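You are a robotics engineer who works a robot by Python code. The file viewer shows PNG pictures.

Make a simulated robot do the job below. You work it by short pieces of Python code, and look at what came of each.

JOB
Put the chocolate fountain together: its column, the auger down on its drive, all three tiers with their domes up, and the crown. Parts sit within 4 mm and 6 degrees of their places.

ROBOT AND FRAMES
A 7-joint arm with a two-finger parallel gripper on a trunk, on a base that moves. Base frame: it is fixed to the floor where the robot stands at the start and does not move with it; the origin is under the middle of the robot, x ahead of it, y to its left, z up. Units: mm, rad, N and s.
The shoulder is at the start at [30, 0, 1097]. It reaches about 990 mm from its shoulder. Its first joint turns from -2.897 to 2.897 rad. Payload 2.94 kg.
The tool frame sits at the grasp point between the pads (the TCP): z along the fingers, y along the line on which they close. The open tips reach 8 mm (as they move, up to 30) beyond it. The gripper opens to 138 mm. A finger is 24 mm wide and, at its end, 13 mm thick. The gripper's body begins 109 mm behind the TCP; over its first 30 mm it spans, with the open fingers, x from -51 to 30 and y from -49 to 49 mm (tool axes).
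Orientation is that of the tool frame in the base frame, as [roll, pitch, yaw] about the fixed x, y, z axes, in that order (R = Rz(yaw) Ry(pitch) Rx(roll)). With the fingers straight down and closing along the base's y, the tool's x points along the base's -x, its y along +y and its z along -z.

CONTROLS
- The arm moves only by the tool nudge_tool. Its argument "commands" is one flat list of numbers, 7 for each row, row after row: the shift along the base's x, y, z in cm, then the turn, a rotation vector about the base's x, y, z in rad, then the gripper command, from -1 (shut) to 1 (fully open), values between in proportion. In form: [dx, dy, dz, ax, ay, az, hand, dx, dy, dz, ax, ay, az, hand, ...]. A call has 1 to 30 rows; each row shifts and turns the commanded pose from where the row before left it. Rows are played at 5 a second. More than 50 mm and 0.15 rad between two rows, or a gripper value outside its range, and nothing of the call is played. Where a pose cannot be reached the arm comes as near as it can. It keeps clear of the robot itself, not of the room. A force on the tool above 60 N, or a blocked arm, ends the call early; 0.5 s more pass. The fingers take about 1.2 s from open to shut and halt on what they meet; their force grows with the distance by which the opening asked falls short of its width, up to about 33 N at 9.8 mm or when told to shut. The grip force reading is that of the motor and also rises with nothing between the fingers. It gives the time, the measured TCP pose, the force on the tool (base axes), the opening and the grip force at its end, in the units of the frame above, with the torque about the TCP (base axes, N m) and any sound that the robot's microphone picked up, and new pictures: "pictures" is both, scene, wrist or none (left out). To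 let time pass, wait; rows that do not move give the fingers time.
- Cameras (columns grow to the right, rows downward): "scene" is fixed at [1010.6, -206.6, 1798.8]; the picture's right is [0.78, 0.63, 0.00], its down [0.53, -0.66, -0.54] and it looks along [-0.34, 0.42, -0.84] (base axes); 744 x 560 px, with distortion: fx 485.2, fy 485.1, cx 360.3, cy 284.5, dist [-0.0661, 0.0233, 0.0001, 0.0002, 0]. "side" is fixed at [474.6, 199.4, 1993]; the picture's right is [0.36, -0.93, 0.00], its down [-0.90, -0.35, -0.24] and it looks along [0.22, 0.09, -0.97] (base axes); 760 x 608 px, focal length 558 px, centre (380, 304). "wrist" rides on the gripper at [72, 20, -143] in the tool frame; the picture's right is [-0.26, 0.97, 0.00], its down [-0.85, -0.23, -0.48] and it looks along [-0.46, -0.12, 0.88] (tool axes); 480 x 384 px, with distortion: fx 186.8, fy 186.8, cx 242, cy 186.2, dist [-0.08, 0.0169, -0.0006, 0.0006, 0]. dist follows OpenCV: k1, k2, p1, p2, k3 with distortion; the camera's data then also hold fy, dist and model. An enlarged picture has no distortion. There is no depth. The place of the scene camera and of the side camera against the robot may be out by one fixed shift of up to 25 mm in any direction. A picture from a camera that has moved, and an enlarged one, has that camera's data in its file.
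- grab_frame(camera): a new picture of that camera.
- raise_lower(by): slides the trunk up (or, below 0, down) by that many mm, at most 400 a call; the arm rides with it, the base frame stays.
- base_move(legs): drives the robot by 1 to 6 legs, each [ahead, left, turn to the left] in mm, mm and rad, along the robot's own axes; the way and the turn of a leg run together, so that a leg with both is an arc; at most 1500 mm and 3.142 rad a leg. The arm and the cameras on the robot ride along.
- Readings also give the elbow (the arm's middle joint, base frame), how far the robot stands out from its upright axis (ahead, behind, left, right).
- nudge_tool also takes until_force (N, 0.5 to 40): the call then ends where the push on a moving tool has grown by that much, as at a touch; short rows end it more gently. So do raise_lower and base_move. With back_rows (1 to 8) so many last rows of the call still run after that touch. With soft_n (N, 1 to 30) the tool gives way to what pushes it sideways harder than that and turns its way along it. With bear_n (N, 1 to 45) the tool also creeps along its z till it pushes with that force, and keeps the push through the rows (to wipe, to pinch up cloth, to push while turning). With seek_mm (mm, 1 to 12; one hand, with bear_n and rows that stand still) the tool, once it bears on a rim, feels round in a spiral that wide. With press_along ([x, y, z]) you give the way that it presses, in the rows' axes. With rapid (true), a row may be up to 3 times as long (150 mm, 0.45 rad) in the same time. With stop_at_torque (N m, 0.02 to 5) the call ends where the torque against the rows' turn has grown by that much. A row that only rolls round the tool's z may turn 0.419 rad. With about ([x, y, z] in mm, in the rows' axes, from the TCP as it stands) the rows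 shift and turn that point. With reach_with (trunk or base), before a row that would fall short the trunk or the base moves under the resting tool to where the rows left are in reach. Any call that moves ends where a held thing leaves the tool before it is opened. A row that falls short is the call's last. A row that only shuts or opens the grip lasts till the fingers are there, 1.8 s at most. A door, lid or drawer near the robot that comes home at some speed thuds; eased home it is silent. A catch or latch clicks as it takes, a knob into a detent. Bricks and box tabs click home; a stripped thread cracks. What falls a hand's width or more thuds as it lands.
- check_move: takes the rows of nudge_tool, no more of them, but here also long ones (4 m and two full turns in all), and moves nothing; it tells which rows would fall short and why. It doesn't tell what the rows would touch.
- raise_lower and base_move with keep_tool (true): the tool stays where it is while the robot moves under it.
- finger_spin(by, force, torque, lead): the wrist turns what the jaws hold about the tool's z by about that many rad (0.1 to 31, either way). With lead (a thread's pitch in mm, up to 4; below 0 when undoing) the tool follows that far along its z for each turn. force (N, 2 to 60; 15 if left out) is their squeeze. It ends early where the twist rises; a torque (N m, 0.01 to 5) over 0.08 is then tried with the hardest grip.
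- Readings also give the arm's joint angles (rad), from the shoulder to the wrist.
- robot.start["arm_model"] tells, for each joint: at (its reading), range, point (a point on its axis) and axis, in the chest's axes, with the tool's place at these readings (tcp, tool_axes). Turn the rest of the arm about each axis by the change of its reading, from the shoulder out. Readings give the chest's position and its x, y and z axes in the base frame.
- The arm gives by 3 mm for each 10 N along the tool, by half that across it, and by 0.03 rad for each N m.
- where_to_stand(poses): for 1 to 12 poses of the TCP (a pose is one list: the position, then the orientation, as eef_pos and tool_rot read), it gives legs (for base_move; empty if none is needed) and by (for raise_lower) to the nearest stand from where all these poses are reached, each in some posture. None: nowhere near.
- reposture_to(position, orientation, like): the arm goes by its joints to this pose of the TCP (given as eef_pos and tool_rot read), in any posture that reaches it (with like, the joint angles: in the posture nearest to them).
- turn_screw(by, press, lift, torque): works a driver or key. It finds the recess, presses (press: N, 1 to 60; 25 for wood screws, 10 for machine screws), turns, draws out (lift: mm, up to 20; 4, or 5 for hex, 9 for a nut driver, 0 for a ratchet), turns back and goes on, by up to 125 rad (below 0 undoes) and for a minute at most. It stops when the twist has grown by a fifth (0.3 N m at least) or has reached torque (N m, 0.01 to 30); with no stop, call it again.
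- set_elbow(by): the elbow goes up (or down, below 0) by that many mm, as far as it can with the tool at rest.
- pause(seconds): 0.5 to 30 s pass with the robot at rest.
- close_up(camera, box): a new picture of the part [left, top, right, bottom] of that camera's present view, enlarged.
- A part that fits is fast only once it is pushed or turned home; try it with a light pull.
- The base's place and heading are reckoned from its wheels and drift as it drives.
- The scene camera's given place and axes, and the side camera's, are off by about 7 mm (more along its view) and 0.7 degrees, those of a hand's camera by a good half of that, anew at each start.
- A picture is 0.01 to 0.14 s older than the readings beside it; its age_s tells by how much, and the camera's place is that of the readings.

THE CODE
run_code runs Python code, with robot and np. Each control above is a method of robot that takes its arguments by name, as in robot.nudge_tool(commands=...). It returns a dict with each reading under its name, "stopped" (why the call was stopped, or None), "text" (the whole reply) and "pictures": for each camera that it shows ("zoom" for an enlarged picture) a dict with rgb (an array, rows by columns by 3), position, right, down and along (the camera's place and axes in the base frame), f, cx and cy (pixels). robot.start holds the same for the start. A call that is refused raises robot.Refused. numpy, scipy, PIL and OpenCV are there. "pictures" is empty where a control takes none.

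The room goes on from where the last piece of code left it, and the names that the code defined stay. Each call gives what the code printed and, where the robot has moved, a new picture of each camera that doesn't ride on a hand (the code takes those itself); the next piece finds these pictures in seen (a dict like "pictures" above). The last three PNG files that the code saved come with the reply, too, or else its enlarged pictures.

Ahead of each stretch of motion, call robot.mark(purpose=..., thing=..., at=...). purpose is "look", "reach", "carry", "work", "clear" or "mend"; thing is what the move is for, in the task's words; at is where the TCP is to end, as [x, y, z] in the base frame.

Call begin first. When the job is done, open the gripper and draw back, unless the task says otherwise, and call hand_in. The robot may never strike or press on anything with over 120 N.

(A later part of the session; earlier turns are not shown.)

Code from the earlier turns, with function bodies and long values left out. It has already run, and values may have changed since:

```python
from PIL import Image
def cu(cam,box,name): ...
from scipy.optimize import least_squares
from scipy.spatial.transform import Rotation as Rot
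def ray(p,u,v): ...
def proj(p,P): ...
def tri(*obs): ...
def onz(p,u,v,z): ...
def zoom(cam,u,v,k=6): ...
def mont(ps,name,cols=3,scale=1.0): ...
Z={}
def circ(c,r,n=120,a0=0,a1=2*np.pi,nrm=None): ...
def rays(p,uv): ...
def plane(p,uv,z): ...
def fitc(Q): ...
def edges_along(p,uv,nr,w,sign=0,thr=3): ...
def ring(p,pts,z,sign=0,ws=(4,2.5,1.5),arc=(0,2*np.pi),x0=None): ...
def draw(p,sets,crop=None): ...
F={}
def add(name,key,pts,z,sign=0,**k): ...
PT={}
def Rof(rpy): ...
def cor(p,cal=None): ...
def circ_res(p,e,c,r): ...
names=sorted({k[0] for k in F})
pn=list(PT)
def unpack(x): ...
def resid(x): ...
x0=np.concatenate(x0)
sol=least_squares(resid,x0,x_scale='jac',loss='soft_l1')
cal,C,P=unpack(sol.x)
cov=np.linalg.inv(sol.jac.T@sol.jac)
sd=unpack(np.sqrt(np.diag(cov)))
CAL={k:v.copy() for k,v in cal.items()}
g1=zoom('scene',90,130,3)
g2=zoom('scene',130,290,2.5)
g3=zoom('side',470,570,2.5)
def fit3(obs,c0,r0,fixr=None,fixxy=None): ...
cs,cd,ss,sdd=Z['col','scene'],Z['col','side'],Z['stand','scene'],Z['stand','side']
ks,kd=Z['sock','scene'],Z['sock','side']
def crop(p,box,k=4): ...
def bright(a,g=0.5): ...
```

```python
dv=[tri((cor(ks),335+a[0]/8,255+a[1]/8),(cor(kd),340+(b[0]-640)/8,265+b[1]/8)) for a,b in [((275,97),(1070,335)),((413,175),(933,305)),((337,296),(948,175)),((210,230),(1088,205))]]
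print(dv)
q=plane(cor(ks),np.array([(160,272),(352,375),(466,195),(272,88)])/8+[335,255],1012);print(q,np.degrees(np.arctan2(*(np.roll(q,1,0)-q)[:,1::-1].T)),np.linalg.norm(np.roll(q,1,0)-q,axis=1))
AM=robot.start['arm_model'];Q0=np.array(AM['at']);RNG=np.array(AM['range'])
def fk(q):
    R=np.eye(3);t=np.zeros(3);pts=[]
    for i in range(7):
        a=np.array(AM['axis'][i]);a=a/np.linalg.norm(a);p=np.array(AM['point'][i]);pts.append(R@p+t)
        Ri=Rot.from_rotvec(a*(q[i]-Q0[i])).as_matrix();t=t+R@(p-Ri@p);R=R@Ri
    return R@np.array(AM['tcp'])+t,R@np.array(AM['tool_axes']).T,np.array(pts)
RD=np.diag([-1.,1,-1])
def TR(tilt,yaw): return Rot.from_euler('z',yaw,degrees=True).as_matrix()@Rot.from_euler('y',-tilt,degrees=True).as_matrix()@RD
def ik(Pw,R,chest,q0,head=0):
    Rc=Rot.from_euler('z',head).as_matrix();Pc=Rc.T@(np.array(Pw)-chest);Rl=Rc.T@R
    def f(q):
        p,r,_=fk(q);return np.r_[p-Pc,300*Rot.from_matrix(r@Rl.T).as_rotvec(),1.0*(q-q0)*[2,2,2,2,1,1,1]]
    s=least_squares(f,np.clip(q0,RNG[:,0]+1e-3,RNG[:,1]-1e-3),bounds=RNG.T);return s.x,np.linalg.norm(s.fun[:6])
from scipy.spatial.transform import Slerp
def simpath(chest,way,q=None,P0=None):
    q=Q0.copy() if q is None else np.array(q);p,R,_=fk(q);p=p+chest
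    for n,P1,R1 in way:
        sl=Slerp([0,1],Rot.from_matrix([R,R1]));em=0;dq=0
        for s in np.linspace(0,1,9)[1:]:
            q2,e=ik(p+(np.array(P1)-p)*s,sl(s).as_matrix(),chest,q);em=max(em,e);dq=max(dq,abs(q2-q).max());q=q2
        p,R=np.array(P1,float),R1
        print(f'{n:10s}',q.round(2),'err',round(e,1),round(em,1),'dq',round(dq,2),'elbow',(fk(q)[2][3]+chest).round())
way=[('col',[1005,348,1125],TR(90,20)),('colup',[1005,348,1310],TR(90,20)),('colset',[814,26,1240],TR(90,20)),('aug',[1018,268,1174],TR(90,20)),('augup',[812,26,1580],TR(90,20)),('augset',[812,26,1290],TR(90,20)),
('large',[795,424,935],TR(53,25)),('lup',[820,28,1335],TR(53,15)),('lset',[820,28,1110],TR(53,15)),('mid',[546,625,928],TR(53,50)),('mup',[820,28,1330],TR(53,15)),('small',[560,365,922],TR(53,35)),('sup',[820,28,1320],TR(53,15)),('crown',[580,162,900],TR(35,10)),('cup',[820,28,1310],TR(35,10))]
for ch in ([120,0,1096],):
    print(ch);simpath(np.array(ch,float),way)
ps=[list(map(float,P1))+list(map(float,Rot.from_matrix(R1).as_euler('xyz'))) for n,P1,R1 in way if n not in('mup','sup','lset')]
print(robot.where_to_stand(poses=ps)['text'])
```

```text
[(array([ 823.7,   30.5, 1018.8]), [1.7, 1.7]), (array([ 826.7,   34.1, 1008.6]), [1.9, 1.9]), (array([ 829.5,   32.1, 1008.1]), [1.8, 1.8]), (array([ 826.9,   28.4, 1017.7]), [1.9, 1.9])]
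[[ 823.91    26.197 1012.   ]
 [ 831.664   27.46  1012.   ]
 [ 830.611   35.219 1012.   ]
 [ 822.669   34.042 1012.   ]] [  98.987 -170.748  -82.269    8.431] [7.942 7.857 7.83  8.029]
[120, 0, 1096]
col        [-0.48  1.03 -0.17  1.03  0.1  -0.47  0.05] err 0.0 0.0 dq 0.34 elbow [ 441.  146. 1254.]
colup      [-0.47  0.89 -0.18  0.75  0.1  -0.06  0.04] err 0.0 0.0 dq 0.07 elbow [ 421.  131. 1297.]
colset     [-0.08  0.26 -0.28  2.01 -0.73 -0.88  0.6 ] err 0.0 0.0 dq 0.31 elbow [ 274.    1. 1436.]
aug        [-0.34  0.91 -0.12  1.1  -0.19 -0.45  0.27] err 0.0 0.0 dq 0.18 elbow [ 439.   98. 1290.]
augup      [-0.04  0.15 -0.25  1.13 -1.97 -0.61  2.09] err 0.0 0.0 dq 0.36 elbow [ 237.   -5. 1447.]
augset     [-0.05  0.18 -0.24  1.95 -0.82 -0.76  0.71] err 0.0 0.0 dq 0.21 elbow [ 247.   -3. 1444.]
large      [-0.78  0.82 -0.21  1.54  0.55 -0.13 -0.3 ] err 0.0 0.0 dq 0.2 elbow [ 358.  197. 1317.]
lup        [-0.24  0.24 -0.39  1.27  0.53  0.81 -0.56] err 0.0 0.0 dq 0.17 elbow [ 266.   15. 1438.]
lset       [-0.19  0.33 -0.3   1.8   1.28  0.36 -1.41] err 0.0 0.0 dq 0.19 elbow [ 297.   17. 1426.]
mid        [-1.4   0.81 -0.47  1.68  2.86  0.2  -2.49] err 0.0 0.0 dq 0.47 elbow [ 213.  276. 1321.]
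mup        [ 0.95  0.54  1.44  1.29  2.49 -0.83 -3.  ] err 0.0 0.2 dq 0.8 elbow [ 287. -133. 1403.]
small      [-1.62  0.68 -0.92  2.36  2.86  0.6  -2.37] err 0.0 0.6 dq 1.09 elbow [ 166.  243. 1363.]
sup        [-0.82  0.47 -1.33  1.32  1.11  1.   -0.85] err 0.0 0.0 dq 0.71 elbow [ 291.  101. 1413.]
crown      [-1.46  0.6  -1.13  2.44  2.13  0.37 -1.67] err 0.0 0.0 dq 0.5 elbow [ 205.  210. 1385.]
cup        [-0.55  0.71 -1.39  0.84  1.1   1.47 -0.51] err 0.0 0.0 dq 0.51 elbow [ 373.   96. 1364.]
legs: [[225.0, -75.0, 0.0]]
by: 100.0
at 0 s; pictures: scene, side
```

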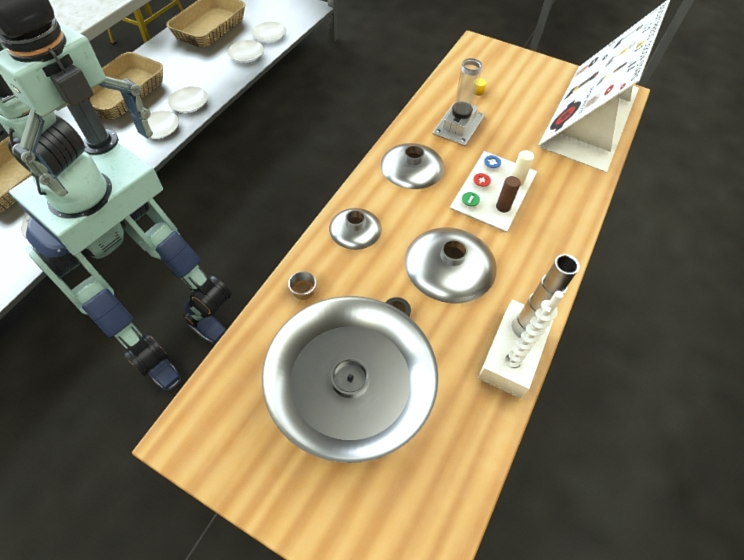

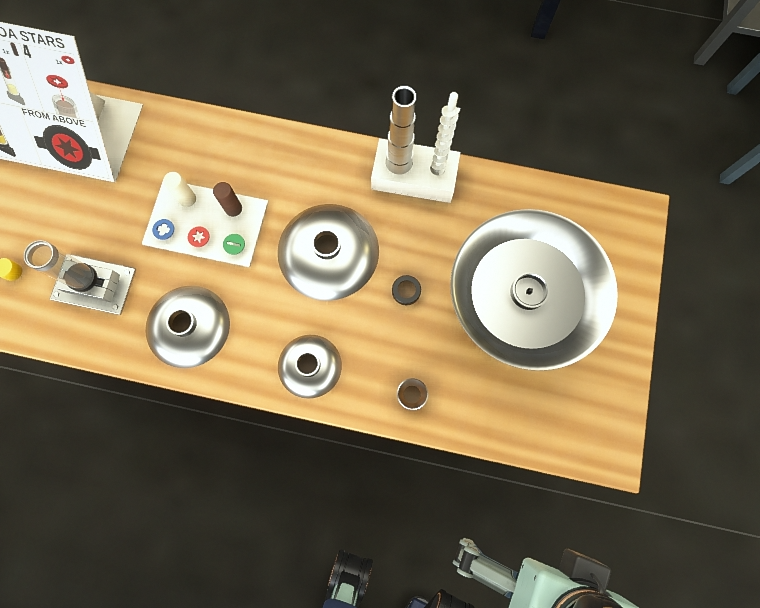

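```python
import warnings;warnings.filterwarnings('ignore')
ST=robot.start
def chk(way,shift=(0,0,0),st=None):
    st=st or ST;p=np.array(st['eef_pos'],float);R=Rof(st['tool_rot']);rows=[]
    for n,P1,R1 in way:
        P1=np.array(P1,float)-shift
        rows+=[*((P1-p)/10),*Rot.from_matrix(R1@R.T).as_rotvec(),1];p,R=P1,R1
    r=robot.check_move(commands=[float(a) for a in rows]);print(r['text']);return r
wayA=[('pre',[850,290,1150],TR(88,20)),('col',[1005,348,1125],TR(90,20)),('colup',[1005,348,1200],TR(90,20)),('colup',[960,260,1300],TR(90,20)),('colset',[814,26,1300],TR(90,20)),('colset',[814,26,1240],TR(90,20)),('back',[740,0,1240],TR(90,20)),('aug',[1018,268,1174],TR(90,20)),('aug',[1018,268,1240],TR(90,20)),('aug',[900,120,1560],TR(90,20)),('augup',[812,26,1590],TR(90,20)),('augset',[812,26,1290],TR(90,20)),('augset',[812,26,1290],TR(90,-25)),('augset',[812,26,1290],TR(90,65))]
wayB=[('large',[795,424,935],TR(53,48)),('lup',[820,28,1335],TR(53,20)),('lset',[820,28,1110],TR(53,20)),('mid',[546,625,928],TR(53,70)),('mup',[820,28,1330],TR(53,20))]
wayC=[('small',[560,365,922],TR(53,55)),('sup',[820,28,1320],TR(53,20)),('crown',[580,162,900],TR(40,35)),('cup',[820,28,1320],TR(40,20))]
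for sh in ([130,0,0],):
    print(sh)
    for w in (wayA,wayB,wayC): r=chk(w,np.array(sh))
print(r.keys())
simpath(np.array([130,0,1096.]),wayA[:-2]+wayB+wayC)
```

```text
[130, 0, 0]
every row is in reach
every row is in reach
every row is in reach
dict_keys(['stopped', 'text', 'every row is in reach', 'pictures'])
pre        [-0.53  0.53 -0.13  1.85  0.09 -0.77  0.  ] err 0.0 0.0 dq 0.47 elbow [ 345.  103. 1389.]
col        [-0.48  0.99 -0.13  1.09  0.11 -0.5   0.01] err 0.0 0.0 dq 0.12 elbow [ 447.  143. 1264.]
colup      [-0.48  0.9  -0.14  1.04  0.12 -0.36  0.  ] err 0.0 0.0 dq 0.02 elbow [ 432.  135. 1292.]
colup      [-0.36  0.58 -0.1   1.31 -0.22 -0.33  0.27] err 0.0 0.0 dq 0.05 elbow [ 373.   77. 1378.]
colset     [-0.08  0.15 -0.27  1.96 -0.85 -0.75  0.74] err 0.0 0.0 dq 0.12 elbow [ 246.   -2. 1447.]
colset     [-0.07  0.23 -0.27  2.04 -0.73 -0.88  0.59] err 0.0 0.0 dq 0.02 elbow [ 276.   -1. 1439.]
back       [-0.03  0.07 -0.32  2.25 -0.82 -0.95  0.58] err 0.0 0.0 dq 0.03 elbow [ 217.   -9. 1453.]
aug        [-0.34  0.88 -0.1   1.16 -0.17 -0.47  0.22] err 0.0 0.0 dq 0.22 elbow [ 444.   95. 1299.]
aug        [-0.33  0.81 -0.08  1.08 -0.24 -0.34  0.29] err 0.0 0.0 dq 0.02 elbow [ 431.   88. 1319.]
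aug        [-0.14  0.38 -0.14  0.88 -2.26 -0.45  2.37] err 0.0 0.0 dq 0.56 elbow [ 323.   18. 1419.]
augup      [-0.    0.13 -0.2   1.13 -2.02 -0.62  2.14] err 0.0 0.0 dq 0.05 elbow [ 240.   -7. 1449.]
augset     [-0.01  0.15 -0.19  1.98 -0.82 -0.76  0.69] err 0.0 0.0 dq 0.22 elbow [ 248.   -6. 1447.]
large      [-0.37  0.81  0.17  1.55 -1.17 -0.21  0.85] err 0.0 0.0 dq 0.27 elbow [ 423.  109. 1319.]
lup        [-0.09  0.22 -0.25  1.28 -2.56 -0.85  2.46] err 0.0 0.0 dq 0.34 elbow [ 273.    2. 1440.]
lset       [-0.05  0.31 -0.18  1.81 -1.87 -0.43  1.64] err 0.0 0.0 dq 0.16 elbow [ 303.    1. 1428.]
mid        [-0.79  0.76  0.2   1.68 -0.68 -0.23  0.38] err 0.0 0.0 dq 0.24 elbow [ 348.  198. 1334.]
mup        [-0.12  0.22 -0.28  1.3  -2.54 -0.84  2.45] err 0.0 0.0 dq 0.57 elbow [ 272.    4. 1440.]
small      [-0.57  0.45  0.03  2.36 -0.5  -0.62  0.18] err 0.0 0.0 dq 0.44 elbow [ 317.  102. 1406.]
sup        [-0.16  0.22 -0.33  1.33 -2.51 -0.82  2.41] err 0.0 0.0 dq 0.42 elbow [ 271.    7. 1440.]
crown      [-0.4   0.31 -0.19  2.52 -0.73 -0.45  0.41] err 0.0 0.0 dq 0.46 elbow [ 293.   49. 1429.]
cup        [-0.18  0.39 -0.41  0.98 -2.64 -1.19  2.6 ] err 0.0 0.0 dq 0.64 elbow [ 326.   17. 1417.]
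at 0 s; pictures: scene, side
```

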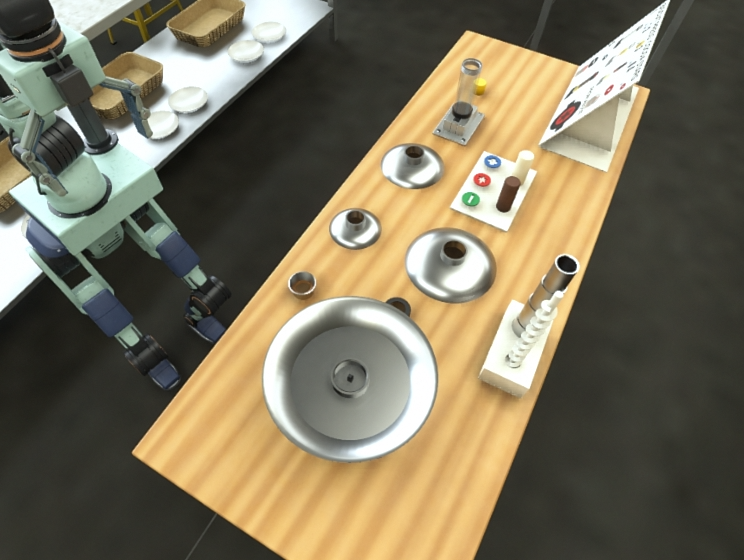

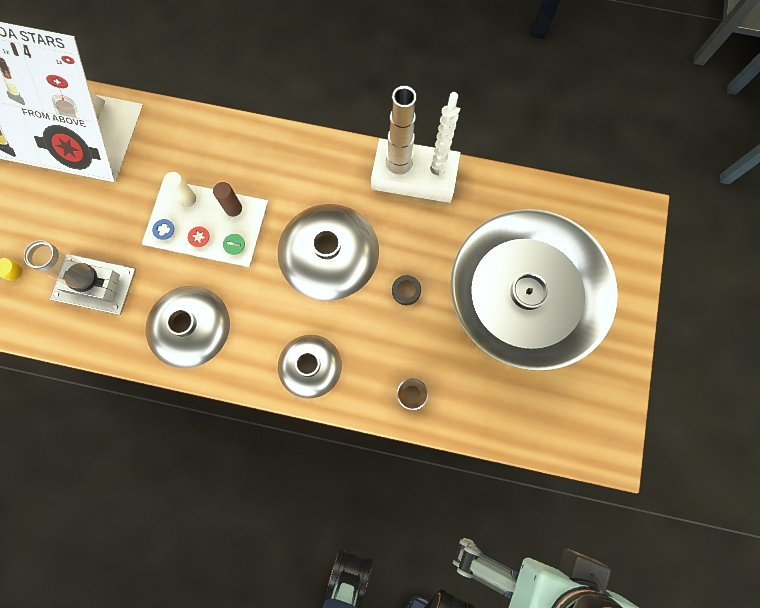

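```python
robot.mark(purpose='reach',thing='column',at=[1005,348,1125])
ST=robot.base_move(legs=[[135,0,0]]);print(ST['text'])
def zoomP(cam,Pw,k=6):
    p=robot.grab_frame(camera='wrist')['pictures']['wrist'] if cam=='wrist' else dict(robot.start['pictures'][cam])
    p['cam']=cam;u,v=proj(cor(p),Pw)[0];return zoom(cam,u,v,k)
W1={}
for n,Pw,k in [('small',[566.6,369.5,900],6),('sock',[815,31,1000],4),('crown',[586,162,900],6),('tray',[760,600,900],6),('corner',[570,-300,876],6),('large',[801,427,900],5)]:
    W1[n]=zoomP('wrist',Pw,k)
mont(list(W1.values()),'m1.png',3)
```

```text
t: 1.6
eef_pos: [543.1, -19.5, 1301.3]
tool_rot: [3.139, 0.0, 3.141]
wrist_force: [0.5, -0.2, 0.7]
torque: [0.02, 0.04, -0.02]
grip_width: 137.9
grip_force: 0.2
joint angles: [-0.227, 0.033, -0.291, 1.295, 0.01, 1.815, -0.061]
elbow: [210.7, -0.7, 1456.2]
trunk travel left (down, up): [-317.0, 136.0]
robot x, y, heading: [135.3, 3.5, 0.003]
stands out: [458.0, 283.0, 283.0, 283.0]
chest position: [135.7, 0.1, 1098.0]
chest axes: [[1.0, -0.0007, -0.0002], [0.0007, 1.0, 0.0], [0.0002, 0.0, 1.0]]
at 2 s; pictures: scene, side, m1.png
```

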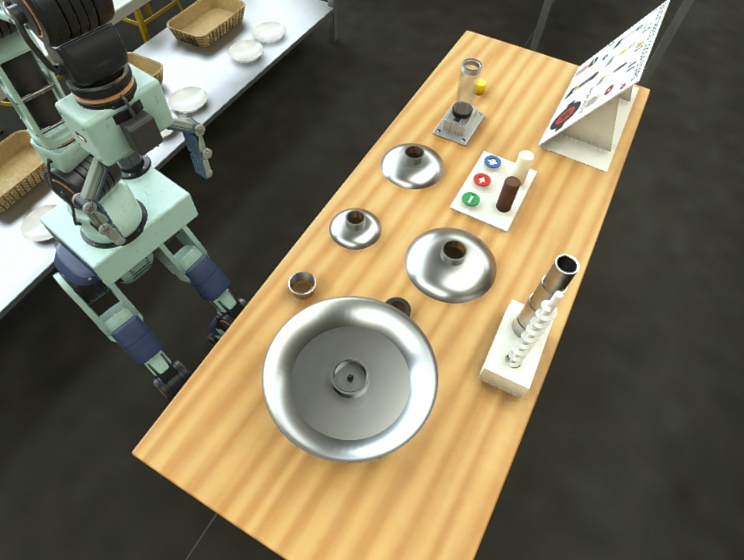

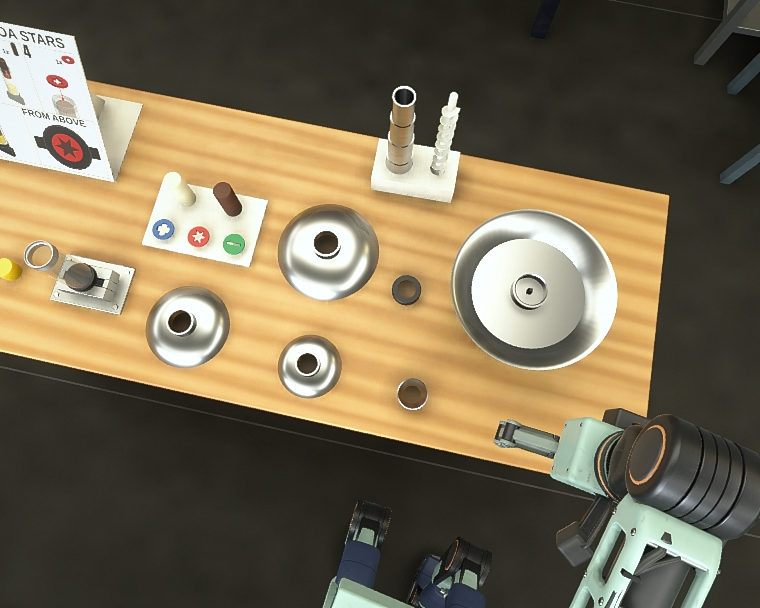

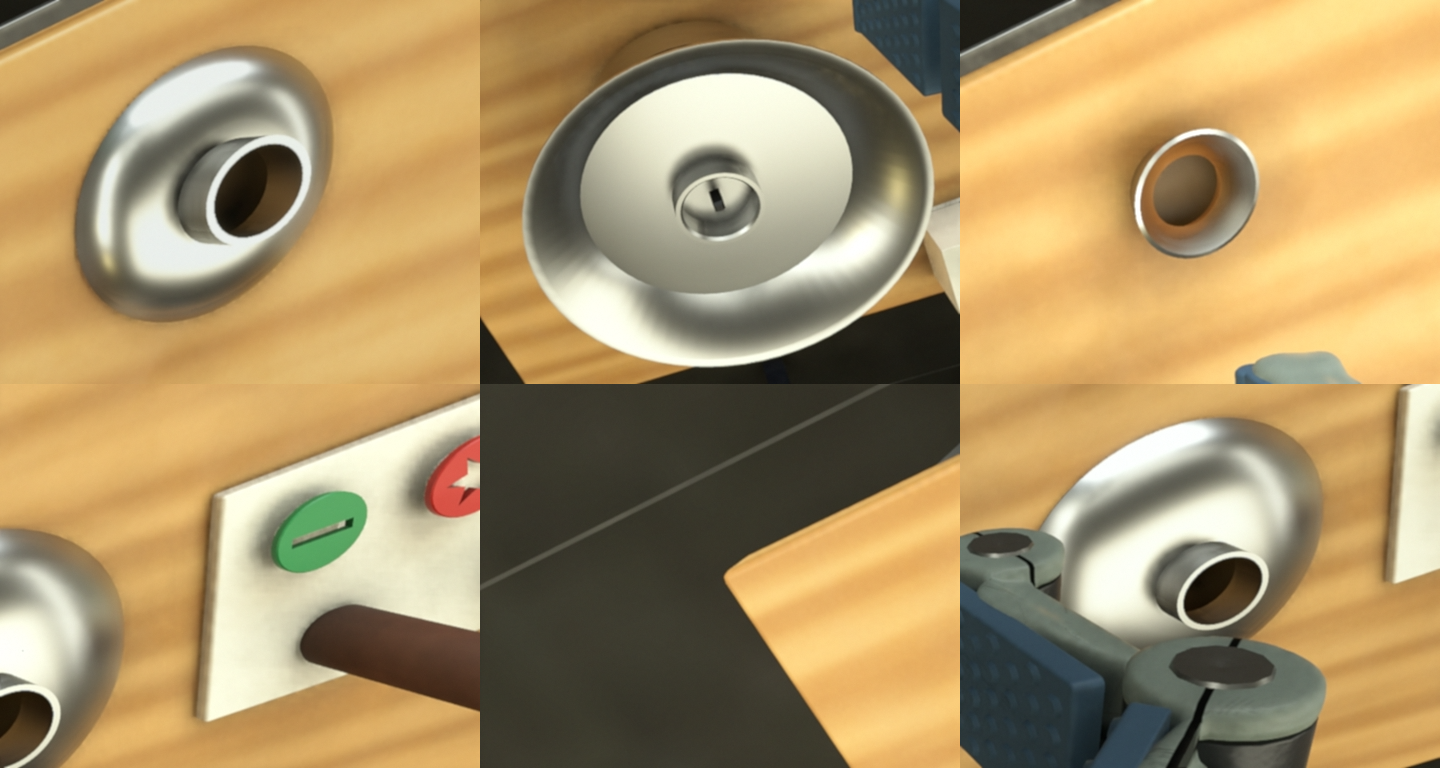

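```python
STN={0:robot.start,1:ST}
for k,p in Z.items():
    if k[1]=='wrist':p['stn']=0
for p in W1.values():p['stn']=1
def addw(name,p,pts,sign=0,**k):
    f=ring(cor(p),pts,C[name][2],sign,**k);f['p']=p;F[name,'wrist%d'%p['stn']]=f;print(name,f['x'].round(2),C[name].round(2),round(f['rms'],3),f['n'])
addw('small_in',W1['small'],[(215,205),(270,143),(303,170),(240,237)],1)
addw('floor',W1['sock'],[(101,195),(245,73),(372,170),(220,293)])
addw('large_in',W1['large'],[(222,215),(275,173),(302,195),(247,240)],1)
addw('green',W1['tray'],[(277,170),(340,108),(367,130),(298,188)],ws=(2,1.5))
PT['corner'].append((W1['corner'],245,193));PT['trayA'].append((W1['tray'],220,112));PT['trayB'].append((W1['tray'],205,337))
G1={c:zoomP(c,np.array(ST['eef_pos'])+[0,0,80],3.6) for c in ('scene','side')}
for p in G1.values():p['stn']=1
mont(list(G1.values()),'m1.png',2)
W1['fl']=zoom('wrist',130,230,4);W1['fr']=zoom('wrist',368,185,4)
for p in W1.values():p['stn']=1
mont([W1['fl'],W1['fr']],'m2.png',2,1.5)
```

```text
small_in [564.27 368.68  19.77] [566.61 369.53 917.62  19.96] 0.057 100
floor [823.83  31.06 103.44] [826.71  31.23 994.9  103.52] 0.136 96
large_in [798.48 425.43  24.56] [801.26 426.57 929.88  25.01] 0.1 100
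green [737.53 607.75  22.26] [740.4  609.57 895.33  22.32] 0.213 83
at 2 s; pictures: m1.png, m2.png
```

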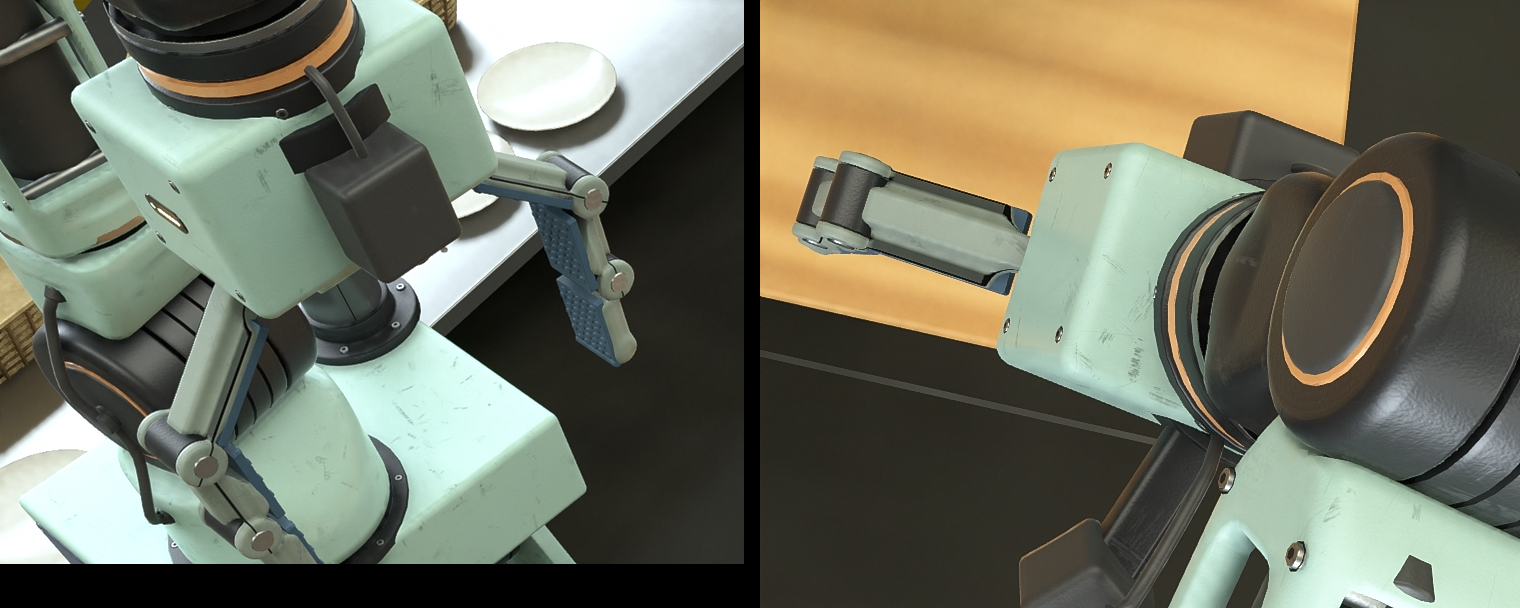

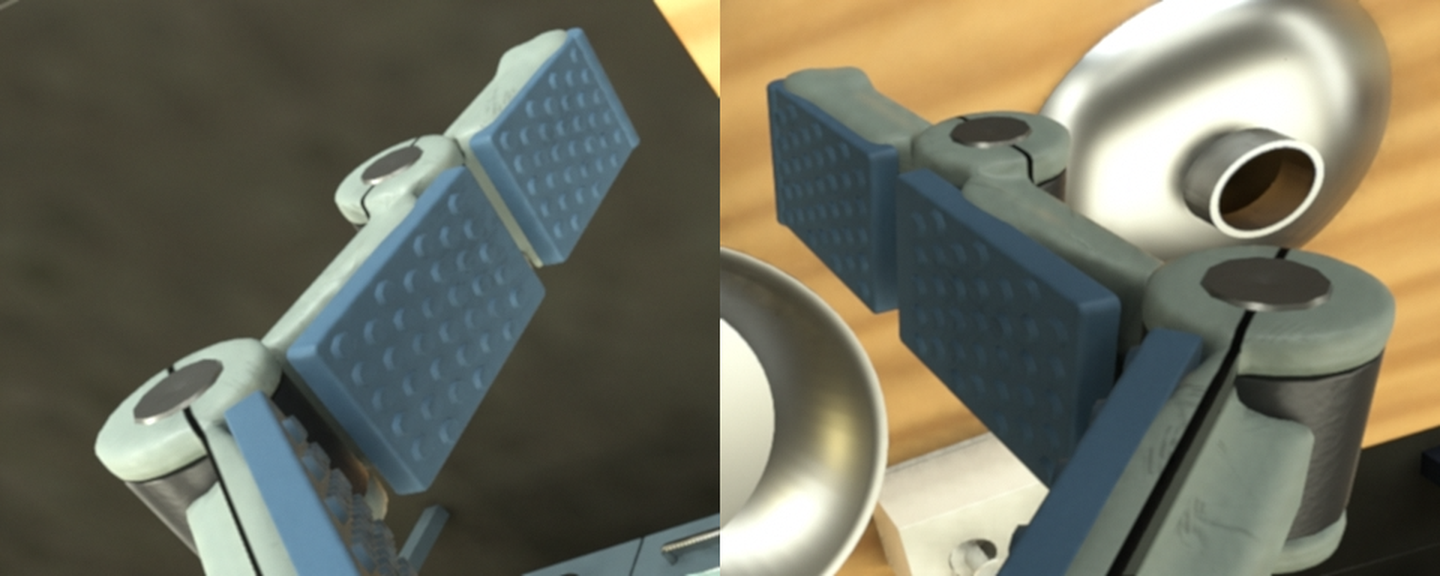

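```python
g1['stn']=0;g3['stn']=0
# gripper features: name -> initial tool coords ; observations (name, sign x, sign y, pic, u, v)
GF={'pin1':[14,82,-62],'pin2':[13,82,-22],'scr1':[22,49,-118],'scr2':[22,49,-150],'tip':[11,69,8]}
GO=[]
for p,L in [(G1['scene'],[(594,201),(621,282),(207,468),(261,541)]),(g1,[(413,173),(446,245),(96,364),(150,431)])]:
    for (n,sy),uv in zip([('pin1',1),('pin2',1),('pin1',-1),('pin2',-1)],L):GO.append((n,-1,sy,p,*uv))
GO+=[('pin1',1,-1,W1['fl'],178/1.5,391/1.5),('pin2',1,-1,W1['fl'],392/1.5,164/1.5),('pin2',1,1,W1['fr'],270/1.5,130/1.5),('pin1',1,1,W1['fr'],546/1.5,281/1.5),
('tip',1,-1,W1['fl'],582/1.5,30/1.5),('tip',-1,-1,W1['fl'],640/1.5,143/1.5),('tip',1,1,W1['fr'],48/1.5,85/1.5),('tip',-1,1,W1['fr'],57/1.5,221/1.5),
('scr1',-1,1,G1['side'],293,174),('scr2',-1,1,G1['side'],347,171),('scr1',1,1,G1['side'],247,326),('scr2',1,1,G1['side'],299,334),('scr1',-1,1,g3,511,505),('scr2',-1,1,g3,543,532)]
STW={0:([3,3,.7],[.001,.001,.005])}
EXTRA=[]
def BA(verbose=True):
    global CAL,C,P,GF,DST
    names=sorted({k[0] for k in F});pn=list(PT);gn=list(GF);sn=list(STN)
    def un(x):
        cal={'scene':x[0:6],'side':x[6:12],'wrist':x[12:18]};o=18
        Cc={n:x[o+4*i:o+4*i+4] for i,n in enumerate(names)};o+=4*len(names)
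        Pp={n:x[o+3*i:o+3*i+3] for i,n in enumerate(pn)};o+=3*len(pn)
        G={n:x[o+3*i:o+3*i+3] for i,n in enumerate(gn)};o+=3*len(gn)
        D={n:x[o+6*i:o+6*i+6] for i,n in enumerate(sn)}
        return cal,Cc,Pp,G,D
    TP={s:(np.array(STN[s]['eef_pos'],float),Rof(STN[s]['tool_rot'])) for s in sn}
    def res(x,parts=False):
        cal,Cc,Pp,G,D=un(x);r={};DR={s:Rot.from_rotvec(D[s][3:]).as_matrix() for s in sn}
        def cc(p):
            q=cor(p,cal)
            if p['cam']=='wrist':
                s=p['stn'];t=TP[s][0];q['position']=t+D[s][:3]+DR[s]@(q['position']-t)
                for a in('right','down','along'):q[a]=DR[s]@q[a]
            return q
        for (n,cam),f in F.items():
            r[n,cam]=circ_res(cc(f['p']),f['e'][::5],Cc[n][:3],Cc[n][3])/(3 if n in('green','basin') else 1.0)
        for n in pn:
            for i,(p,u,v) in enumerate(PT[n]): r[n,i]=(proj(cc(p),Pp[n])[0]-[u,v])/1.5
        for i,(n,sx,sy,p,u,v) in enumerate(GO):
            s=p['stn'];X=TP[s][0]+D[s][:3]+DR[s]@TP[s][1]@(G[n]*[sx,sy,1])
            r[n,p['cam'],s,i]=(proj(cc(p),X)[0]-[u,v])/(2 if n.startswith('tip') else 1.0)
        r['con']=np.r_[np.concatenate([(Cc[t+'_in'][:2]-Cc[t+'_rim'][:2])/0.1 for t in['large','mid','small']]),(Cc['floor'][:2]-Cc['sock_ch'][:2])/0.1,(Cc['floor'][:2]-Cc['basin'][:2])/0.3,
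          (Cc['large_rim'][2]-Cc['mid_rim'][2])/0.2,(Cc['large_rim'][2]-Cc['small_rim'][2])/0.2,(Pp['corner'][2]+1-Cc['small_rim'][2])/1.0,(Pp['stA'][2]-Pp['stB'][2])/0.3,(Pp['stA'][2]-Pp['stC'][2])/0.3,(G['tip'][1]-69)/0.5,(G['tip'][2]-7.7)/0.6]
        for i,fn in enumerate(EXTRA): r['ex',i]=np.ravel(fn(Cc,Pp,G))
        for cam,(a,b) in dict(scene=(14,0.009),side=(14,0.009),wrist=(3,0.005)).items(): r['pr',cam]=np.r_[cal[cam][:3]/a,cal[cam][3:]/b]
        for s in sn:
            a,b=STW.get(s,(0.5,0.0015));r['st',s]=np.r_[D[s][:3]/a,D[s][3:]/b]
        return r if parts else np.concatenate(list(r.values()))
    x0=np.concatenate([CAL['scene'],CAL['side'],CAL['wrist']]+[C[n] for n in names]+[P[n] if n in P else tri(*[(cor(p),u,v) for p,u,v in PT[n]])[0] for n in pn]+[GF[n] for n in gn]+[np.zeros(6)]*len(sn))
    s=least_squares(res,x0,x_scale='jac',loss='soft_l1',max_nfev=25)
    cal,C,P,GF,DST=un(s.x);CAL=cal;sd=un(np.sqrt(np.diag(np.linalg.inv(s.jac.T@s.jac))))
    if verbose:
        print('rms',np.sqrt((s.fun**2).mean()).round(2),CAL)
        for n in names:print(n,C[n].round(1),sd[1][n].round(1))
        print({n:P[n].round(1) for n in pn});print({n:GF[n].round(1) for n in gn});print({k:np.r_[v[:3],v[3:]*1000].round(1) for k,v in DST.items()})
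        print('big',{k:v.round(1) for k,v in res(s.x,True).items() if abs(v).max()>2})
import time;t0=time.time();BA();print(time.time()-t0)
```

```text
rms 0.44 {'scene': array([15.972,  3.904,  3.528, -0.009,  0.01 ,  0.005]), 'side': array([ 9.133, -4.971, 14.459, -0.007,  0.005,  0.002]), 'wrist': array([ 0.759,  1.883,  0.599,  0.009,  0.001, -0.003])}
basin [ 826.9   31.4 1031.2  146.6] [3.4 1.1 3.7 1.6]
col_out [1017.7  353.1 1157.3   19.7] [5.3 4.  2.5 0.2]
crown_in [586.4 161.9 909.4  27.5] [1.6 2.  4.8 0.3]
floor [826.8  31.4 994.9 103.4] [3.4 1.  3.9 1.1]
green [740.5 609.7 895.   22.3] [2.9 6.6 5.  0.3]
large_in [801.3 426.6 929.8  25. ] [3.3 4.7 4.6 0.3]
large_rim [801.3 426.6 876.8 105.5] [3.3 4.7 5.1 1.1]
mid_in [552.3 629.4 923.1  22.5] [1.9 6.8 4.7 0.2]
mid_rim [552.3 629.4 876.8  84.4] [1.9 6.8 5.1 0.9]
small_in [566.7 369.5 917.5  19.9] [1.6 4.1 4.7 0.2]
small_rim [566.8 369.5 876.7  63.4] [1.6 4.1 5.1 0.7]
sock_ch [ 826.8   31.4 1015.1   29.7] [3.4 1.  3.7 0.3]
{'corner': array([ 570.4, -300.4,  875.7]), 'trayA': array([710.3, 564.4, 879.7]), 'trayB': array([857.7, 587.8, 881.3]), 'stA': array([964. , 393.8, 930.4]), 'stB': array([995.9, 226.5, 930.4]), 'stC': array([1084.6,  243.2,  930.5]), 'brown': array([813.5, 646.7, 974.8])}
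{'pin1': array([ 13.7,  84.3, -68.8]), 'pin2': array([ 13.9,  83.4, -28.4]), 'scr1': array([  21.3,   47.1, -120.5]), 'scr2': array([  21.2,   46.9, -161.5]), 'tip': array([12. , 69.7,  8.2])}
{0: array([-1.8, -0.6,  0.8, -0.4,  2. ,  0.8]), 1: array([-0.8, -0.2,  0.9, -0.1, -0.6,  0.1])}
big {('pin1', 'scene', 1, 0): array([-0.8, -2.9]), ('pin2', 'scene', 1, 3): array([3.2, 1.9]), ('pin1', 'scene', 0, 6): array([0.4, 2. ]), ('pin1', 'wrist', 1, 11): array([-0.2,  3.7]), ('st', 0): array([-0.6, -0.2,  1.1, -0.4,  2. ,  0.2])}
14.936920881271362
at 2 s; pictures: none, as the robot has not moved
```

```python
CMD=[np.array(ST['eef_pos'],float),Rof(ST['tool_rot']),1.0]
def gw(w): return float(np.clip(w/69.-1,-1,1))
def plan(way,v=40,w=0.12,acc=16,blend=60,start=None):
    # way: list of (pos,R or None,grip or None[,blend]); corners are rounded, speed is eased in and out
    p0,R0,g0=start or CMD;V=[np.r_[p0,0,0,0,g0]];bl=[0];R=R0;g=g0
    for it in way:
        R=R if it[1] is None else it[1];g=g if it[2] is None else it[2]
        V.append(np.r_[it[0],Rot.from_matrix(R@R0.T).as_rotvec(),g]);bl.append(it[3] if len(it)>3 else blend)
    V=np.array(V,float);D=[V[0]]
    def L(a,b):return max(np.linalg.norm((b-a)[:3]),np.linalg.norm((b-a)[3:6])*v/w,1e-6)
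    for i in range(1,len(V)-1):
        a=V[i]+(V[i-1]-V[i])*min(0.5,bl[i]/L(V[i-1],V[i]));b=V[i]+(V[i+1]-V[i])*min(0.5,bl[i]/L(V[i],V[i+1]))
        for t in np.linspace(0,1,15):D.append((1-t)**2*a+2*t*(1-t)*V[i]+t*t*b)
    D.append(V[-1]);D=np.array(D);s=np.r_[0,np.cumsum([L(a,b) for a,b in zip(D[:-1],D[1:])])]
    n=1
    while True:
        k=np.arange(n);sp=np.minimum(v,acc*(np.minimum(k,n-1-k)+0.5))
        if sp.sum()>=s[-1]:break
        n+=1
    ss=np.cumsum(sp)/sp.sum()*s[-1];X=np.stack([np.interp(ss,s,D[:,j]) for j in range(7)],1)
    poses=[(x[:3],Rot.from_rotvec(x[3:6]).as_matrix()@R0,x[6]) for x in X]
    return poses
def rows_of(poses):
    p,R,_=CMD;rows=[]
    for p1,R1,g in poses:
        rows+=[*((p1-p)/10),*Rot.from_matrix(R1@R.T).as_rotvec(),float(np.clip(g,-1,1))];p,R=p1,R1
    return [float(a) for a in rows]
def show(r):
    e=np.array(r['eef_pos'])-CMD[0];a=Rot.from_matrix(Rof(r['tool_rot'])@CMD[1].T).as_rotvec()
    print('t',r['t'],'stop',r['stopped'],'pos',r['eef_pos'],'err',e.round(1),(a*1000).round(1),'F',r['wrist_force'],'T',r['torque'],'grip',r['grip_width'],r['grip_force'],'q',r['joint angles'],'chest',r['chest position'])
    ex={k:v for k,v in r.items() if k not in('t','stopped','eef_pos','tool_rot','wrist_force','torque','grip_width','grip_force','joint angles','chest position','text','pictures','elbow','trunk travel left (down, up)','robot x, y, heading','stands out','chest axes')}
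    if ex:print('   ',ex)
def play(poses,**k):
    global ST,CMD
    assert len(poses)<=30,len(poses)
    ST=robot.nudge_tool(commands=rows_of(poses),**k)
    CMD=[poses[-1][0].copy(),poses[-1][1].copy(),poses[-1][2]];show(ST);return ST
def dry(poses):
    t=robot.check_move(commands=rows_of(poses))['text'];print(len(poses),'rows:',t);return 'every row is in reach' in t
RH=TR(90,20);AX=RH[:,2]
colc=np.r_[C['col_out'][:2],C['col_out'][2]-29]
ps=plan([(colc-AX*190+[0,0,15],TR(84,20),gw(70),120),(colc-AX*90,RH,gw(60))])
if dry(ps):
    robot.mark(purpose='reach',thing='column',at=(colc-AX*13).round().tolist())
    play(ps);print(ST['text'])
    STN[2]=ST
    w=robot.grab_frame(camera='wrist')['pictures']['wrist'];w['cam']='wrist';w['stn']=2
    W2={'full':w,'col':zoomP('wrist',colc,3),'aug':zoomP('wrist',[1032.7,273.9,1160],4)}
    G2={c:zoomP(c,np.array(ST['eef_pos'])-AX*40,4) for c in ('scene','side')}
    for p in [*W2.values(),*G2.values()]:p['stn']=2
    mont(list(W2.values()),'m1.png',3);mont(list(G2.values()),'m2.png',2)
```

```text
18 rows: every row is in reach
t 6.6 stop None pos [932.6, 322.8, 1127.5] err [-0.5  0.5 -0.8] [-0.8  0.2 -2.1] F [0.7, -0.1, -0.2] T [0.03, 0.0, -0.02] grip 60.0 0.0 q [-1.084, 1.114, -1.114, 1.524, 0.003, -0.679, 0.93] chest [134.5, -0.3, 1097.1]
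    {"joints allow a turn about the tool's z of": [5.411, -5.411]}
t: 6.6
eef_pos: [932.6, 322.8, 1127.5]
tool_rot: [-2.199, 1.57, -1.852]
wrist_force: [0.7, -0.1, -0.2]
torque: [0.03, 0.0, -0.02]
grip_width: 60.0
grip_force: 0.0
joint angles: [-1.084, 1.114, -1.114, 1.524, 0.003, -0.679, 0.93]
elbow: [347.2, 276.9, 1242.3]
joints allow a turn about the tool's z of: [5.411, -5.411]
trunk travel left (down, up): [-317.0, 136.0]
robot x, y, heading: [135.6, 0.9, 0.005]
stands out: [838.0, 283.0, 374.0, 283.0]
chest position: [134.5, -0.3, 1097.1]
chest axes: [[1.0, -0.0007, 0.0], [0.0007, 1.0, 0.0001], [0.0, -0.0001, 1.0]]
at 7 s; pictures: scene, side, m1.png, m2.png
```

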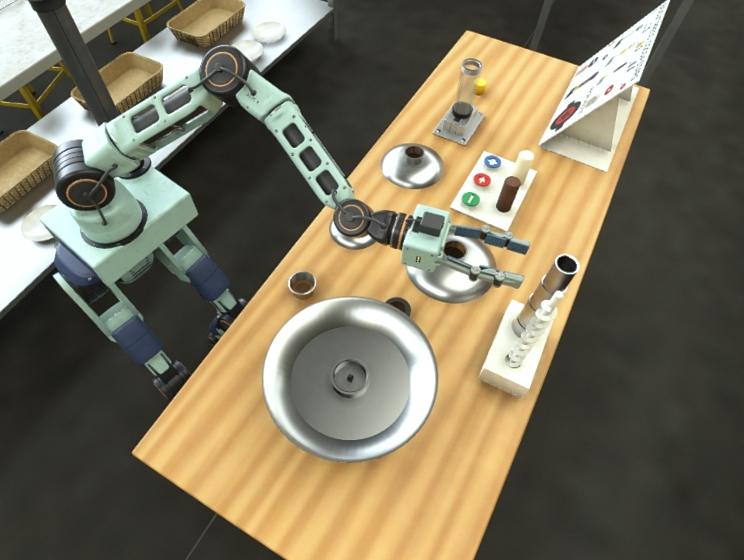

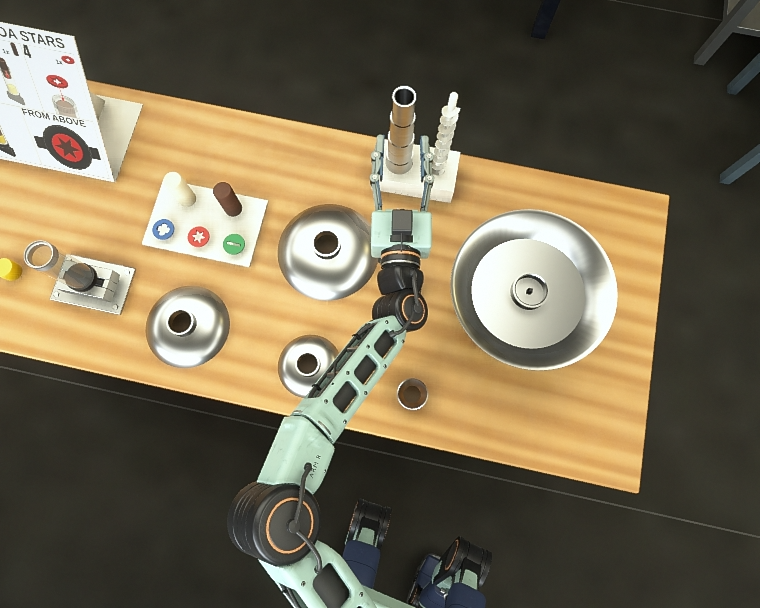

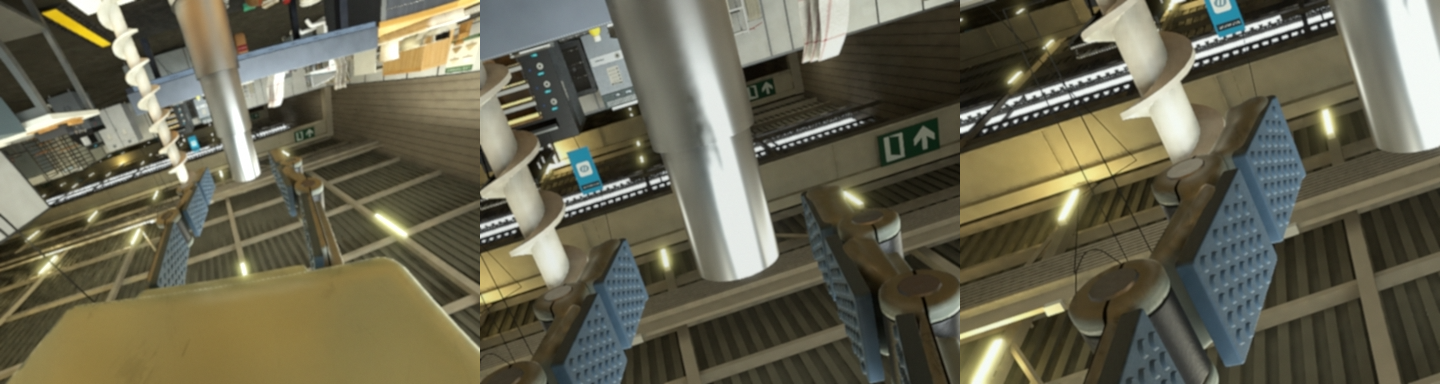

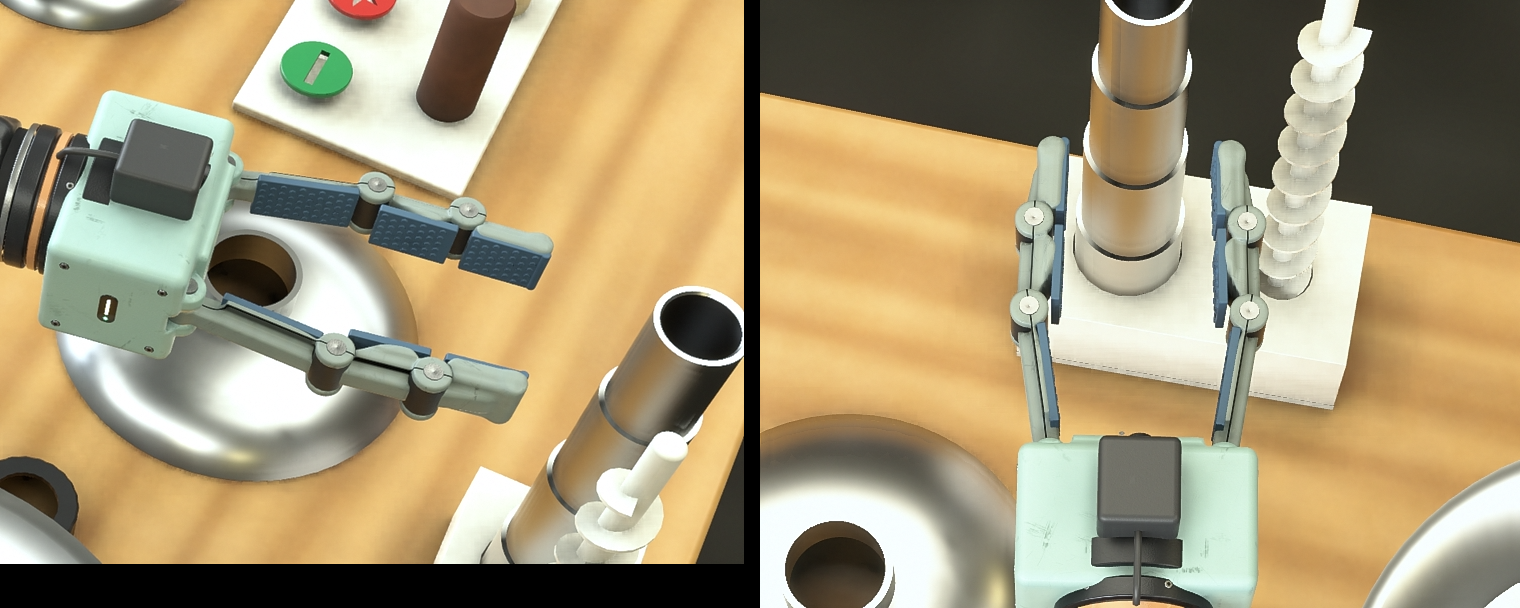

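```python
GF['pin1b']=np.array([13.8,45,-49.]);GF['pin2b']=np.array([13.8,44,-9.]);GF['tipb']=np.array([12,30,28.])
def addpins(suf,p,L,sx=-1):
    for (n,sy),uv in zip([('pin1',1),('pin2',1),('pin1',-1),('pin2',-1)],L):
        if uv is not None:GO.append((n+suf,sx,sy,p,*uv))
addpins('b',G2['scene'],[(378,184),(469,209),(337,346),(434,371)])
addpins('b',G2['side'],[(269,305),(274,216),(490,311),(488,221)])
addpins('b',W2['col'],[(439,286),(391,217),None,None],1);addpins('b',W2['aug'],[None,None,(153,286),(225,168)],1)
GO+=[('scr2',-1,-1,G2['scene'],64,266),('scr1',-1,-1,G2['scene'],163,292),('scr2',1,-1,G2['scene'],55,323),('scr1',1,-1,G2['scene'],149,349),
('tipb',-1,1,G2['side'],309,139),('tipb',-1,-1,G2['side'],454,143),('tipb',1,1,G2['scene'],537,290),('tipb',1,-1,W2['aug'],316,97),('tipb',-1,-1,W2['aug'],347,171)]
EXTRA.append(lambda Cc,Pp,G:[(G['pin1b'][0]-G['pin1'][0])/0.1,(G['pin2b'][0]-G['pin2'][0])/0.1])
PT['augtop']=[(cs,210+465/3,330+110/3),(cd,470+342/3,180+117/3)]
PT['flend']=[(cs,210+291/3,330+422/3),(cd,470+456/3,180+340/3),(W2['aug'],160,116)]
BA()
p=W2['col'];mont([draw(p,[proj(cor(p),circ(C['col_out'][:3],C['col_out'][3],40)),proj(cor(p),circ(C['col_out'][:3]-[0,0,61],22,40))])],'m1.png',1,2)
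```

```text
rms 1.64 {'scene': array([14.743,  3.798,  7.144, -0.008,  0.011,  0.003]), 'side': array([10.484, -4.116, 18.456, -0.006,  0.004,  0.002]), 'wrist': array([ 0.164,  2.855,  1.531,  0.011,  0.005, -0.003])}
basin [ 826.4   32.1 1033.   145.7] [0.7 0.5 1.4 0.4]
col_out [1015.5  351.9 1158.9   19.6] [0.9 0.6 0.7 0.1]
crown_in [587.3 161.8 912.1  27.4] [0.6 0.6 1.1 0.1]
floor [826.2  32.1 996.8 102.8] [0.7 0.5 0.9 0.2]
green [739.9 606.7 898.9  22.2] [1.  1.2 1.3 0.2]
large_in [800.6 424.9 933.   24.8] [0.8 0.8 1.  0.1]
large_rim [800.6 424.9 880.4 104.9] [0.8 0.8 1.1 0.2]
mid_in [553.1 626.1 926.6  22.4] [0.9 1.2 1.1 0.1]
mid_rim [553.1 626.1 880.5  83.9] [0.9 1.2 1.1 0.2]
small_in [567.6 368.1 920.6  19.8] [0.7 0.8 1.  0.1]
small_rim [567.6 368.1 880.1  63. ] [0.7 0.8 1.1 0.1]
sock_ch [ 826.3   32.1 1017.    29.5] [0.7 0.5 0.9 0.1]
{'corner': array([ 571.9, -297.5,  878.2]), 'trayA': array([710. , 561.7, 883.6]), 'trayB': array([856.5, 585.2, 885.2]), 'stA': array([962.4, 392.6, 933.5]), 'stB': array([994.2, 226.2, 933.5]), 'stC': array([1082.4,  242.9,  933.5]), 'brown': array([812.5, 643.4, 978.2]), 'augtop': array([1030.5,  273.4, 1182.5]), 'flend': array([1042.5,  258.7, 1128.9])}
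{'pin1': array([ 12.9,  83.9, -68.5]), 'pin2': array([ 12.9,  83.1, -28.1]), 'scr1': array([  21.1,   47.6, -122.6]), 'scr2': array([  20.9,   47.8, -164.8]), 'tip': array([11.8, 69.2,  7.6]), 'pin1b': array([ 12.8,  44.6, -48.7]), 'pin2b': array([12.9, 43.9, -8.7]), 'tipb': array([11. , 29.7, 27.9])}
{0: array([ 0.3, -0.5,  0.2, -1.9,  1.8,  0.8]), 1: array([-0. ,  0. , -0. , -1.3, -1.9,  0. ]), 2: array([ 0. , -0. , -0.1, -0. , -0.7,  0.2])}
big {('flend', 0): array([ 0.6, 40.8]), ('flend', 1): array([-0.3, 13.3]), ('flend', 2): array([2.7, 1.2]), ('pin1', 'scene', 1, 0): array([-0.8, -2.1]), ('pin1', 'scene', 0, 4): array([2.3, 0.6]), ('pin2b', 'wrist', 2, 31): array([-3.7, -0.5]), ('pin1b', 'wrist', 2, 32): array([-4.4, -0.5]), ('pin2b', 'wrist', 2, 33): array([-4.1,  0.8]), ('tipb', 'scene', 2, 40): array([-2.1, -0.4]), ('pr', 'wrist'): array([ 0.1,  1. ,  0.5,  2.2,  0.9, -0.5])}
at 7 s; pictures: m1.png
```

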